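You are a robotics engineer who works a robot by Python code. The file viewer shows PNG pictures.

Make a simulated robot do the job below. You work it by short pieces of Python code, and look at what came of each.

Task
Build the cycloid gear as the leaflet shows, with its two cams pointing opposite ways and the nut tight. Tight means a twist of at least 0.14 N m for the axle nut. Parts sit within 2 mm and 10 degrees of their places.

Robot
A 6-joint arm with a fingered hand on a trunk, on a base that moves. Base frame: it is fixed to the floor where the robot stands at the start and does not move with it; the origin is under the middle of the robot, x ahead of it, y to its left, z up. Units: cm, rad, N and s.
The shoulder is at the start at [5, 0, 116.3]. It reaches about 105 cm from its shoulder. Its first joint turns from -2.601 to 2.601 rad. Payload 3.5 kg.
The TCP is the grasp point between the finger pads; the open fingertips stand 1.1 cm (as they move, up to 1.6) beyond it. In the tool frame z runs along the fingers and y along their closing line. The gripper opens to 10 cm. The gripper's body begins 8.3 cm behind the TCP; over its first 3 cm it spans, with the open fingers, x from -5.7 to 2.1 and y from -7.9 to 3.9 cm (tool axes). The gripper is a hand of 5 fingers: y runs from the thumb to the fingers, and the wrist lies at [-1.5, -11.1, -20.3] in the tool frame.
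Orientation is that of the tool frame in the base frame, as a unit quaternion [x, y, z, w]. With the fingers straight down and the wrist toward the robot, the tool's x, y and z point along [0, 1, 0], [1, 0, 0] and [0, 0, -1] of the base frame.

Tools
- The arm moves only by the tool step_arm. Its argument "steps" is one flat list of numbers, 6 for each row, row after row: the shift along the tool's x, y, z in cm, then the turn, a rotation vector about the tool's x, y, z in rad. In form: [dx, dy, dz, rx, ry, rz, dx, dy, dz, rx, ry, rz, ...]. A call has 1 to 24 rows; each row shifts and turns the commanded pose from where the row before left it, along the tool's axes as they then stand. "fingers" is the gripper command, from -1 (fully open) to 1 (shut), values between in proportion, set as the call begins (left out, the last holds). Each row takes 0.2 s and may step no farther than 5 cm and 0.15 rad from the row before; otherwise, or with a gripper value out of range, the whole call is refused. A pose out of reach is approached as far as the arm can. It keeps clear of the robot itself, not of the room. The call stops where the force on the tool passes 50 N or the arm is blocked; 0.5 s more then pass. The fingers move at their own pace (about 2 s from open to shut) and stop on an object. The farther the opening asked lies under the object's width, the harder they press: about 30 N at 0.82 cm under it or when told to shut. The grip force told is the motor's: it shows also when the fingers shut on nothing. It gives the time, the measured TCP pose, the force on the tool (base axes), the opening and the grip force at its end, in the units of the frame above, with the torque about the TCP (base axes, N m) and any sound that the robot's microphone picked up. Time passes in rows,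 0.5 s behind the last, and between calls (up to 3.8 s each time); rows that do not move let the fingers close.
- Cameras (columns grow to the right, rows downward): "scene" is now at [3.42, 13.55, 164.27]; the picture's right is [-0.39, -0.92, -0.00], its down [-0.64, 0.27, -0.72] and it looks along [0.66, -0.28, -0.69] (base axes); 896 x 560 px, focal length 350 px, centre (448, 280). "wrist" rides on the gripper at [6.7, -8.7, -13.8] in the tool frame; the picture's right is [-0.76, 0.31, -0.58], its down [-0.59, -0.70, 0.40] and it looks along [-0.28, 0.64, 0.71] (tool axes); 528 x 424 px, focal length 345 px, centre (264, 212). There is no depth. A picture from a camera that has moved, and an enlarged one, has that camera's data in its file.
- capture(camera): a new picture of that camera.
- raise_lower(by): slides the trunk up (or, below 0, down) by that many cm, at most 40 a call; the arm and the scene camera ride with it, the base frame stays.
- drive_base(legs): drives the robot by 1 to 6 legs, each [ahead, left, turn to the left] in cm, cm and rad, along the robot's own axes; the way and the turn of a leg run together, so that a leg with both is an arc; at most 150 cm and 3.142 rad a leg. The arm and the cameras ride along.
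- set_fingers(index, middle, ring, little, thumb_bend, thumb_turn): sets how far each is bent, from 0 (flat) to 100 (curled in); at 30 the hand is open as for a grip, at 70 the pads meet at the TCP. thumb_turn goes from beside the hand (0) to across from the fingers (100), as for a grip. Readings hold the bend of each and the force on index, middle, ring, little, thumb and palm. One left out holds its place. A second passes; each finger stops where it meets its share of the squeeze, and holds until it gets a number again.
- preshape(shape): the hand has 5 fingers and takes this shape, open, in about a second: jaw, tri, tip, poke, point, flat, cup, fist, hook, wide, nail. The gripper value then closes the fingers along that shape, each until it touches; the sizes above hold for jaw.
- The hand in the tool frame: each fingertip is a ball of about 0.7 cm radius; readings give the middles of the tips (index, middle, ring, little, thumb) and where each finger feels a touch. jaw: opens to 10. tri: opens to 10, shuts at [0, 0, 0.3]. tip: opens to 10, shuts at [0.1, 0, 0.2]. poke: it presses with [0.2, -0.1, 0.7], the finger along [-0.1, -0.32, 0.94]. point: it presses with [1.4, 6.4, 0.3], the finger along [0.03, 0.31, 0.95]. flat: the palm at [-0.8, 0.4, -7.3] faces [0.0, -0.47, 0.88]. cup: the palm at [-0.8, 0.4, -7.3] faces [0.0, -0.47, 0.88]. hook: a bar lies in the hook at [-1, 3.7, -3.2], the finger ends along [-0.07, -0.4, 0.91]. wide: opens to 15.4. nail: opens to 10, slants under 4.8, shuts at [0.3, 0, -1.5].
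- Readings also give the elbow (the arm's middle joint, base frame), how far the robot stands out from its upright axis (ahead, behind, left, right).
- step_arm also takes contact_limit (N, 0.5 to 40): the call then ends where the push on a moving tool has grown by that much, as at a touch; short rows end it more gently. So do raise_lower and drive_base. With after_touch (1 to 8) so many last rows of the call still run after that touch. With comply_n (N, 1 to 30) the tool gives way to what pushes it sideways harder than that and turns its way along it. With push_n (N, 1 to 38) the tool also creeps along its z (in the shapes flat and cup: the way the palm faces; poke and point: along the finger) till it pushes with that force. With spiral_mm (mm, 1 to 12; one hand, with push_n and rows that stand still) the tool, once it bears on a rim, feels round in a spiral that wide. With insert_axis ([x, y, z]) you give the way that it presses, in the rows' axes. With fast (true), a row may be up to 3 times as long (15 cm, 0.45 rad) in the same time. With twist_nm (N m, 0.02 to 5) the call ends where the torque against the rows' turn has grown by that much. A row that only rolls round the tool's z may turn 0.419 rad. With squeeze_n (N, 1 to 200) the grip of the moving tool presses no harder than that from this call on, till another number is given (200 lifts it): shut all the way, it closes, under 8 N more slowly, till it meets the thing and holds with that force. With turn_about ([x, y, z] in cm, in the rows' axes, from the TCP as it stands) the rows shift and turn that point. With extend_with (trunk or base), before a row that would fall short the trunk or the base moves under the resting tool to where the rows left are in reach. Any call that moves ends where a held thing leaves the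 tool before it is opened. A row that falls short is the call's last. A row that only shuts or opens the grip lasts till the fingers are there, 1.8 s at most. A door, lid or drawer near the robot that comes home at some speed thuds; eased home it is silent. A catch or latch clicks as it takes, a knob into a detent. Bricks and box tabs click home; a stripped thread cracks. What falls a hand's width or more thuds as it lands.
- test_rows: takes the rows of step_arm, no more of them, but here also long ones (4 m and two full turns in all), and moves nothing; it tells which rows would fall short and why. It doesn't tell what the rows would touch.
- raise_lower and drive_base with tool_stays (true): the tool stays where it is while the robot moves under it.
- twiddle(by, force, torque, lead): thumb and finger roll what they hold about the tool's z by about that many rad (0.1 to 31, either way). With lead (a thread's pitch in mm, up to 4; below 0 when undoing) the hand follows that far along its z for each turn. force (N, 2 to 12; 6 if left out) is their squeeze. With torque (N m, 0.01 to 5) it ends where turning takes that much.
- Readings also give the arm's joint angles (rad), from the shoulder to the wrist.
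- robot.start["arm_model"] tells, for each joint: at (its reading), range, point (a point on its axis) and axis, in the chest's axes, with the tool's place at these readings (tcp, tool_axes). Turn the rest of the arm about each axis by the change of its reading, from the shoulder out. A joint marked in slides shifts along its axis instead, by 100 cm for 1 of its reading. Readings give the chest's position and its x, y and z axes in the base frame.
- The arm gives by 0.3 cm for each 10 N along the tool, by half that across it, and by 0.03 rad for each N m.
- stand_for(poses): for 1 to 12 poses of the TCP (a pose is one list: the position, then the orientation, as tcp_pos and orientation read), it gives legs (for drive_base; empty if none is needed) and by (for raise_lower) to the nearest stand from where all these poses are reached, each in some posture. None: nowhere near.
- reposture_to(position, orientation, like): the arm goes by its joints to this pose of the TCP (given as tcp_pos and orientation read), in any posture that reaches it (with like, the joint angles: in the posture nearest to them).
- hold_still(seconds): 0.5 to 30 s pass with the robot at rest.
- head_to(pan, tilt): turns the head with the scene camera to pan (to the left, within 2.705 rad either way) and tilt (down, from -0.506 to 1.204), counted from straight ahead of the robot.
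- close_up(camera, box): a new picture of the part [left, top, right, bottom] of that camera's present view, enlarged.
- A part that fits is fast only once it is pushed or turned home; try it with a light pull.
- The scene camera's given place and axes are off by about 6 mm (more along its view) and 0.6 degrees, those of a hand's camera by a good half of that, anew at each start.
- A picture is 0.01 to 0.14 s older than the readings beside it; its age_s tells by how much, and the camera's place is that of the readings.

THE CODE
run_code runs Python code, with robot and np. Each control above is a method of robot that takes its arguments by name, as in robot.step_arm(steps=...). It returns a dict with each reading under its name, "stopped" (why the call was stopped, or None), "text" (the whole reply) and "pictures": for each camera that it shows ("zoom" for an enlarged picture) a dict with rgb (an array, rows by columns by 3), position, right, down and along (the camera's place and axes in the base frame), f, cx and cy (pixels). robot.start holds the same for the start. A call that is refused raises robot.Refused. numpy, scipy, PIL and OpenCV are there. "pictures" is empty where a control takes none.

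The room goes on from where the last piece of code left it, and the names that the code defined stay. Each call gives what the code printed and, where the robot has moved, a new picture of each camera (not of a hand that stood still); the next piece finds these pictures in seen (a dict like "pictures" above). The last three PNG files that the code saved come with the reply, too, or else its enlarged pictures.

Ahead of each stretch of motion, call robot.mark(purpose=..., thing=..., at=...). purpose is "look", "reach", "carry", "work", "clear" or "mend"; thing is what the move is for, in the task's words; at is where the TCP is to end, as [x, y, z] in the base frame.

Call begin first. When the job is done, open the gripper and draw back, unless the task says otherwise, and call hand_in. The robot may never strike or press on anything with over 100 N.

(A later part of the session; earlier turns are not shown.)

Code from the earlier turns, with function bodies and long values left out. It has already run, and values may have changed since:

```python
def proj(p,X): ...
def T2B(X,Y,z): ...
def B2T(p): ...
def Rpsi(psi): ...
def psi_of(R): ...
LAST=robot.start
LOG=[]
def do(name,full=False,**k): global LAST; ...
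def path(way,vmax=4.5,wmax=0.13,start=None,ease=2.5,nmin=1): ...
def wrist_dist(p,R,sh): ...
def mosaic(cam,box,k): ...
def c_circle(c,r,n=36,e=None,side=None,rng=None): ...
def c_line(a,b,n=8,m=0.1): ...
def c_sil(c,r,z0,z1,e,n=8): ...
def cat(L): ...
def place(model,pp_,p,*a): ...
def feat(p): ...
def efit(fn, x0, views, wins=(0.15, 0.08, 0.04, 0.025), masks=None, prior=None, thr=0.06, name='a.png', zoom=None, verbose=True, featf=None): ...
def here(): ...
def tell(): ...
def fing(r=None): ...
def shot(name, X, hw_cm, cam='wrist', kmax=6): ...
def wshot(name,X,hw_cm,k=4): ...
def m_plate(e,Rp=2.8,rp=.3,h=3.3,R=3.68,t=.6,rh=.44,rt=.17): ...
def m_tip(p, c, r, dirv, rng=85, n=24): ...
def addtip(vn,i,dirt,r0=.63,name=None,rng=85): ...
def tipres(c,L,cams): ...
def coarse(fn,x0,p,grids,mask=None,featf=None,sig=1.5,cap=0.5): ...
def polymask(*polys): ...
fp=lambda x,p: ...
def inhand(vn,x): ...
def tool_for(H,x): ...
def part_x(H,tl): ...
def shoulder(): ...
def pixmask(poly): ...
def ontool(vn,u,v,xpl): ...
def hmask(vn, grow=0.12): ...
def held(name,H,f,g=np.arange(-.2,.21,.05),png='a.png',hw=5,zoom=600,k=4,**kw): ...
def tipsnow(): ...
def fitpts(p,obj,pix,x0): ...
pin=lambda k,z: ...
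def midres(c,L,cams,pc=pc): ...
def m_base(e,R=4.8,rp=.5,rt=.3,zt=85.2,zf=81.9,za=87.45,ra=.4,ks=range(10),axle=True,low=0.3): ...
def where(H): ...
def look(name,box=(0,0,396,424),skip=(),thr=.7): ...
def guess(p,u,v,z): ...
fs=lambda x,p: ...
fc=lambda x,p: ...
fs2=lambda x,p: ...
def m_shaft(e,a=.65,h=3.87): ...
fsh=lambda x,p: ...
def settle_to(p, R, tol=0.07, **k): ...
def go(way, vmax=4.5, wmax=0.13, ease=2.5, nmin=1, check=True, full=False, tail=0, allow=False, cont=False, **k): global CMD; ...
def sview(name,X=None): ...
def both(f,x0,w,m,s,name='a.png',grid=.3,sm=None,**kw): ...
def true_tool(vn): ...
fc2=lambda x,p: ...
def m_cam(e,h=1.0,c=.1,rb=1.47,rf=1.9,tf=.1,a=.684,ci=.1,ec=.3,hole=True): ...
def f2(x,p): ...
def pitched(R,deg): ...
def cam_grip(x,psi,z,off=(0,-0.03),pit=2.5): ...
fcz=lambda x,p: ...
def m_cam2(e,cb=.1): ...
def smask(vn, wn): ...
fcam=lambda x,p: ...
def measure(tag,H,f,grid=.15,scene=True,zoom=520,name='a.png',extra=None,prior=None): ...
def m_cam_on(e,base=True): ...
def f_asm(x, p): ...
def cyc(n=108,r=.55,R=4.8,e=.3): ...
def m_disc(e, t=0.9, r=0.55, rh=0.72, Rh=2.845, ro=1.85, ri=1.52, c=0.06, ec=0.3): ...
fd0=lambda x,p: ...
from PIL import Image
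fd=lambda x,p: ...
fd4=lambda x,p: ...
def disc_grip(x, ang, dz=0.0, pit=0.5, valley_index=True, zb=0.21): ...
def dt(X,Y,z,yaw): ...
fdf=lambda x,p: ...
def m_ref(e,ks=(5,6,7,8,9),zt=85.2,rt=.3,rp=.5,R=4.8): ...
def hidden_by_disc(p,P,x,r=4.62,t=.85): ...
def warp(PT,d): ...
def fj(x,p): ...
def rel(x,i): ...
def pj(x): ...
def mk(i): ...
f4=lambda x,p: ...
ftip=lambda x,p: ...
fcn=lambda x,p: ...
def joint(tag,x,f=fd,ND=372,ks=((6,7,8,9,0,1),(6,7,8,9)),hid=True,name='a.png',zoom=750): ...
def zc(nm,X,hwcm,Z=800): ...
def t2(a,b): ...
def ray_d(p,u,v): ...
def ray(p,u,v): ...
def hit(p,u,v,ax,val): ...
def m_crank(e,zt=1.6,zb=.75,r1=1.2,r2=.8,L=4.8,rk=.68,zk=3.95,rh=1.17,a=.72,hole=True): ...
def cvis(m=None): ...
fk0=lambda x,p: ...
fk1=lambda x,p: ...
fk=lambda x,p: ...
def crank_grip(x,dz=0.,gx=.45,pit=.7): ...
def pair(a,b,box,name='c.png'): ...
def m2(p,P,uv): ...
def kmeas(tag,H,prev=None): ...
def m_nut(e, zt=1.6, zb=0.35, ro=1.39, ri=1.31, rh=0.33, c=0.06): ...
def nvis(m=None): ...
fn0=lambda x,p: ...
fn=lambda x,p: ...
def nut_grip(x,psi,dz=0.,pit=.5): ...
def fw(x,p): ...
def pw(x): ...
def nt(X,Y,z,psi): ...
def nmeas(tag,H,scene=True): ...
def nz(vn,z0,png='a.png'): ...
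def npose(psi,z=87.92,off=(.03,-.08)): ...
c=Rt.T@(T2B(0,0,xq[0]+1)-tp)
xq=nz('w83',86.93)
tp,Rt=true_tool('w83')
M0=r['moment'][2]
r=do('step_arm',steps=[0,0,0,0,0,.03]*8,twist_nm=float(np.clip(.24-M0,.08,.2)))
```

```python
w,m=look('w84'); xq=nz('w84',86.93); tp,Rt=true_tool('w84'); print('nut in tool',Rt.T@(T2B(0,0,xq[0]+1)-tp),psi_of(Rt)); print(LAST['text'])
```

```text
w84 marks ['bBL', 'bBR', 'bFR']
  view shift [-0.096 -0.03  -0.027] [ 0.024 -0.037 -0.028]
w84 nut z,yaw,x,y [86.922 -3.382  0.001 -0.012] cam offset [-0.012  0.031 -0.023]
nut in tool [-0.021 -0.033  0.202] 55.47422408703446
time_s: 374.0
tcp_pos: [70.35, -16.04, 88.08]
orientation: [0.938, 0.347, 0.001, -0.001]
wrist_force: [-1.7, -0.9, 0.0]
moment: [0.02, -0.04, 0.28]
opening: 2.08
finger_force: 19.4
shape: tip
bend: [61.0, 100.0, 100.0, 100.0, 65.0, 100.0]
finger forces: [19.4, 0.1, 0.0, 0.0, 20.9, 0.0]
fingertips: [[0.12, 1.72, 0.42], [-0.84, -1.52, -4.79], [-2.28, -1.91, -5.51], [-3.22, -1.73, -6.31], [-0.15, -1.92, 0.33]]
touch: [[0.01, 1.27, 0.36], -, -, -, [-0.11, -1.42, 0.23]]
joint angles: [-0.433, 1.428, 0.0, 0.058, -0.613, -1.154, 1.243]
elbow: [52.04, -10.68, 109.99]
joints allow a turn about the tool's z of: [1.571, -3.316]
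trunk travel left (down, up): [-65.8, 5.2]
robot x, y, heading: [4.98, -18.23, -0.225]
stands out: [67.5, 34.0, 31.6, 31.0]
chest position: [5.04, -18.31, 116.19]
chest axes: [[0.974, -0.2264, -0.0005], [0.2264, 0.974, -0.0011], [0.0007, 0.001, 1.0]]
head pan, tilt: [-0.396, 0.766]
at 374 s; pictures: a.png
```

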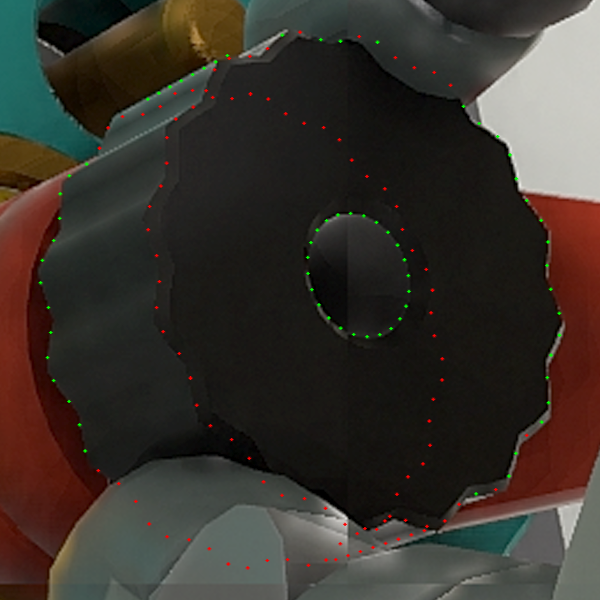

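```python
p,R=here()
way=[(p+[0,0,2.5],R),(p+[0,0,5.],R),(T2B(10,2.5,97),Rpsi(62)),(T2B(29,3.5,100),Rpsi(75))]
rows,ps_=path(way,3.5,.13,(p,R),3,1); print(len(rows)//6,robot.test_rows(steps=rows)['text'][:60])
for q,Rq in ps_: print(np.round(B2T(q),2),round(psi_of(Rq),1),round(wrist_dist(q,Rq,shoulder()),1))
robot.mark(purpose='clear',thing='axle nut',at=[float(v) for v in way[-1][0]])
r=do('step_arm',steps=[0.]*6,fingers=0.1); fing()
if max(r['finger forces'])<1.5:
    CMD=(p,R); r=go(way,vmax=3.5,ease=3,cont=True,fingers=-1); fing()
```

```text
13 every row is in reach
fingertips at the last pose, as now be
[ 0.1  -0.   89.23] 55.4 53.5
[ 0.1 -0.  91.4] 55.4 53.3
[ 0.88  0.19 94.33] 55.9 52.9
[ 3.78  0.94 95.56] 57.8 52.1
[ 6.84  1.71 96.31] 59.9 51.5
[ 9.91  2.48 96.98] 61.9 51.1
[13.01  3.11 97.71] 64.1 50.8
[16.16  3.5  98.39] 66.2 50.6
[19.34  3.7  98.99] 68.4 50.4
[22.54  3.74 99.47] 70.6 50.4
[25.77  3.66 99.82] 72.8 50.5
[27.92  3.56 99.96] 74.3 50.7
[ 29.    3.5 100. ] 75.0 50.8
t 375.8 stop: None tcp [ 70.39 -16.03  88.09] T [ 0.134  0.092 88.09 ] psi 54.91 z-axis [ 0.001  0.003 -1.   ] F [-0.3, -0.2, 0.7] M [0.0, -0.01, -0.02] open 4.74 grip 0.0
bend [51.0, 93.0, 94.0, 96.0, 51.0, 100.0] ff [0.0, 0.0, 0.0, 0.0, 0.0, 0.0] tips [[-0.05, 3.0, 0.38], [-0.88, -1.19, -3.44], [-2.29, -1.69, -4.07], [-3.3, -1.64, -4.89], [-0.07, -3.09, 0.32]]
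   mean force : [-0.39, 0.17, -0.1]
   joints allow a turn about the tool's z of : [1.571, -3.316]
t 379.4 stop: None tcp [ 66.03 -44.87  99.98] T [29.131  3.234 99.98 ] psi 74.27 z-axis [ 0.002  0.001 -1.   ] F [-0.1, -0.5, 0.0] M [0.01, 0.03, 0.0] open 9.98 grip 0.0
bend [30.0, 91.0, 94.0, 96.0, 27.0, 98.0] ff [0.0, 0.0, 0.0, 0.0, 0.0, 0.0] tips [[0.09, 5.64, -0.13], [-0.84, -1.14, -3.23], [-2.29, -1.69, -4.07], [-3.3, -1.64, -4.89], [0.01, -5.8, 0.33]]
   joints allow a turn about the tool's z of : [1.92, -2.094]
at 379 s; pictures: scene, wrist
```

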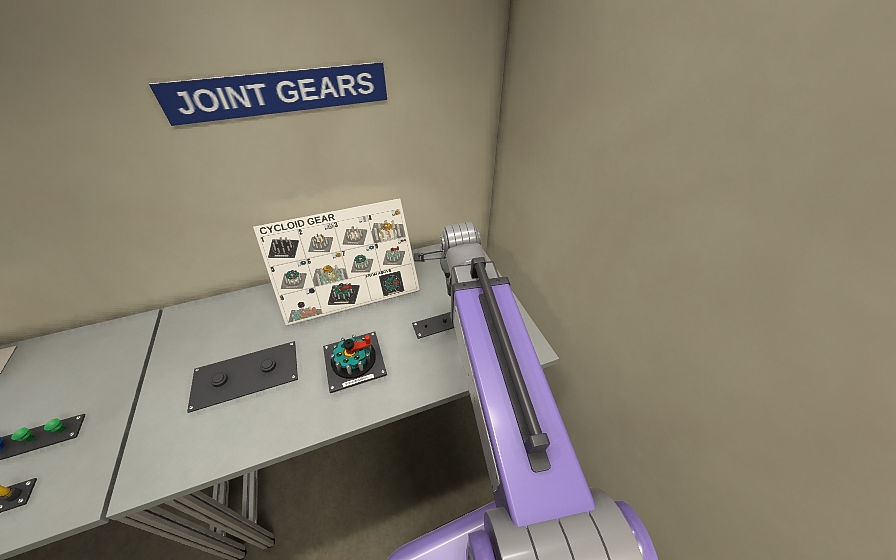

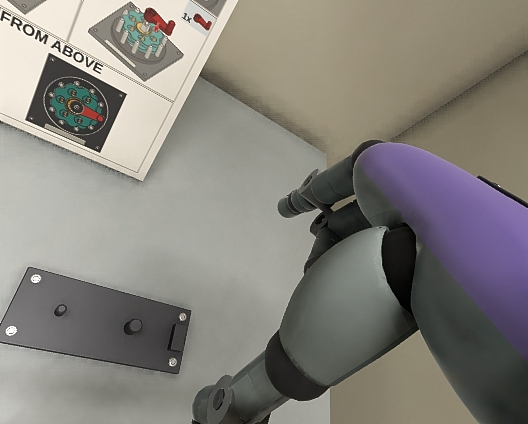

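```python
s=sview('s85'); Image.fromarray(zc('s85',T2B(0.5,0,85),8,900)['rgb']).save('b.png')
fN=lambda x,p:fn([0,0,x[0],x[1],0,0],p)
efit(fN,coarse(fN,[86.92,-3],s,[(0,np.arange(-.2,.21,.04)),(1,np.arange(-11,12,2))],nvis()),[s],wins=(.08,.06,.04),masks=[nvis()],name=None)
nm_=lambda p,P,uv:np.linalg.norm(uv-proj(p,T2B(0,0,87.8)),axis=1)>42
efit(lambda x,p:fk([-.04,-.02,x[0],x[1],0,x[2]],p),[85.12,-1,2.5],[s],wins=(.15,.1,.06,.04),masks=[lambda p,P,uv:m_crank.vis&(np.arange(len(P))<174)&nm_(p,P,uv)],name='a.png',zoom=500)
efit(lambda x,p:fd([x[0],x[1],84.08,x[2],0,0],p),[-.27,-.02,178.5],[s],wins=(.08,.06,.04),masks=[nm_],name=None)
q=mosaic('scene',[290,255,420,325],6); Image.fromarray(q['rgb'][:,:1100]).save('c.png')
print([ (i,k) for i,(n,a,r) in enumerate(LOG) for k in r if 'sound' in k.lower() or 'heard' in k.lower()])
```

```text
s85 marks ['bBL', 'bBR', 'bFR', 'bFL', 'dBR', 'dFR', 'cBL', 'cFL']
  view shift [ 0.002 -0.001 -0.001] [-0.     0.002 -0.003]
  pts 168 matched 90 inliers 76 rms mm 0.177
  x [86.914 -5.288] 
  sd [0.013 1.068]
  pts 222 matched 108 inliers 104 rms mm 0.156
  x [85.155 -1.185  3.073] 
  sd [0.018 0.307 0.249]
  pts 372 matched 293 inliers 276 rms mm 0.145
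  x [ -0.271  -0.01  178.539] 
  sd [0.005 0.004 0.103]
[]
at 379 s; pictures: b.png, a.png, c.png
```

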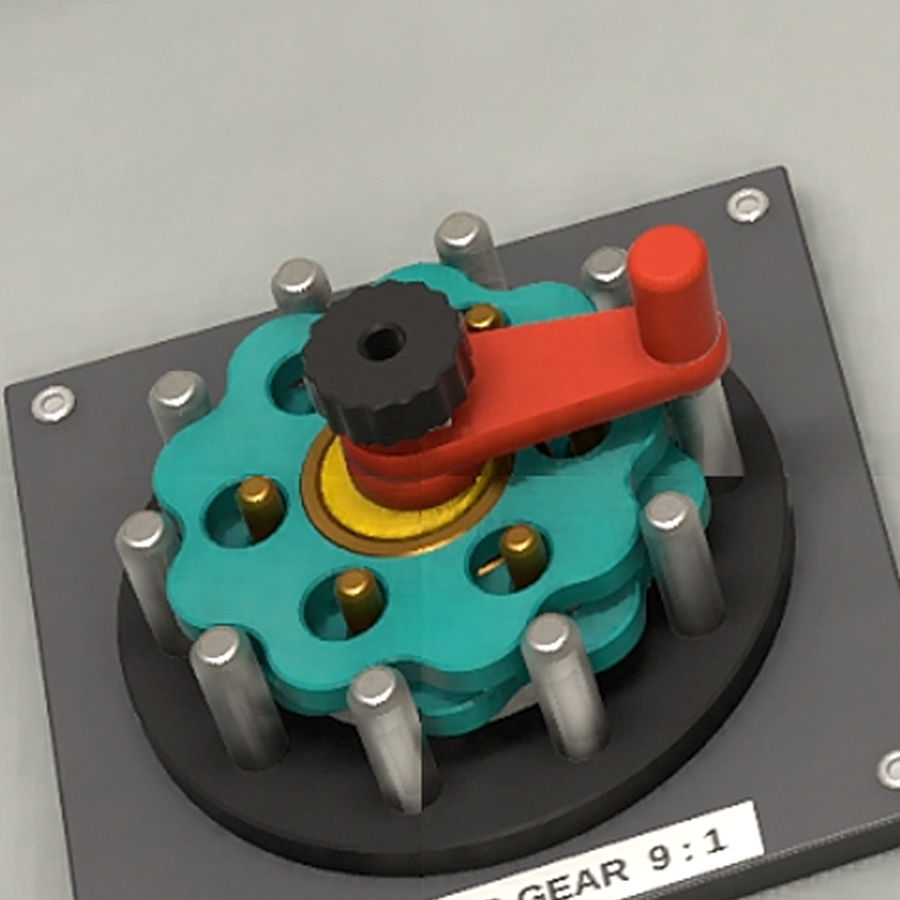

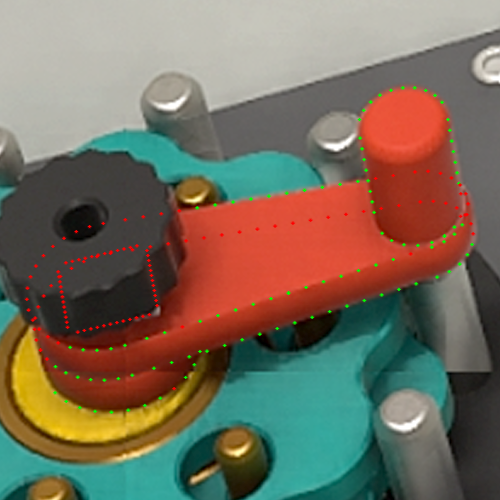

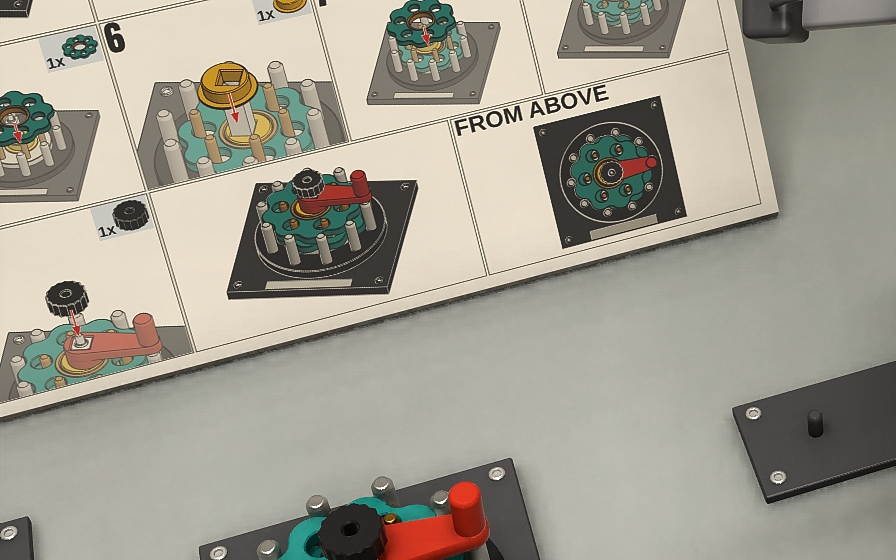

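```python
import re
for i,(n,a,r) in enumerate(LOG):
    t=r['text']
    for w_ in ('sound','crack','thud','click','heard','microphone'):
        if w_ in t.lower(): print(i,n,[l for l in t.split('\n') if w_ in l.lower()])
print('max force',max((round(float(np.linalg.norm(r['wrist_force'])),1),i) for i,(n,a,r) in enumerate(LOG)))
print({r['stopped'][:60] for n,a,r in LOG if r['stopped']})
```

```text
max force (9.4, 33)
{'stopped in row 12: the force on the tool changed by as much ', 'stopped in row 6: the force on the tool changed by as much a', 'stopped in row 4: the held thing left the tool; the commande', 'stopped in row 14: the force on the tool changed by as much ', 'stopped in row 8: the force on the tool changed by as much a', 'stopped in row 13: the force on the tool changed by as much ', 'the grip shut on nothing', 'stopped in row 3: the held thing left the tool; the commande', 'stopped in row 5: the force on the tool changed by as much a', 'stopped in row 2: the force on the tool changed by as much a', 'stopped in row 7: the force on the tool changed by as much a', 'stopped in row 10: the force on the tool changed by as much '}
at 379 s; pictures: none, as the robot has not moved
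```

Request:
hand_in()

```text
Handed in.
```

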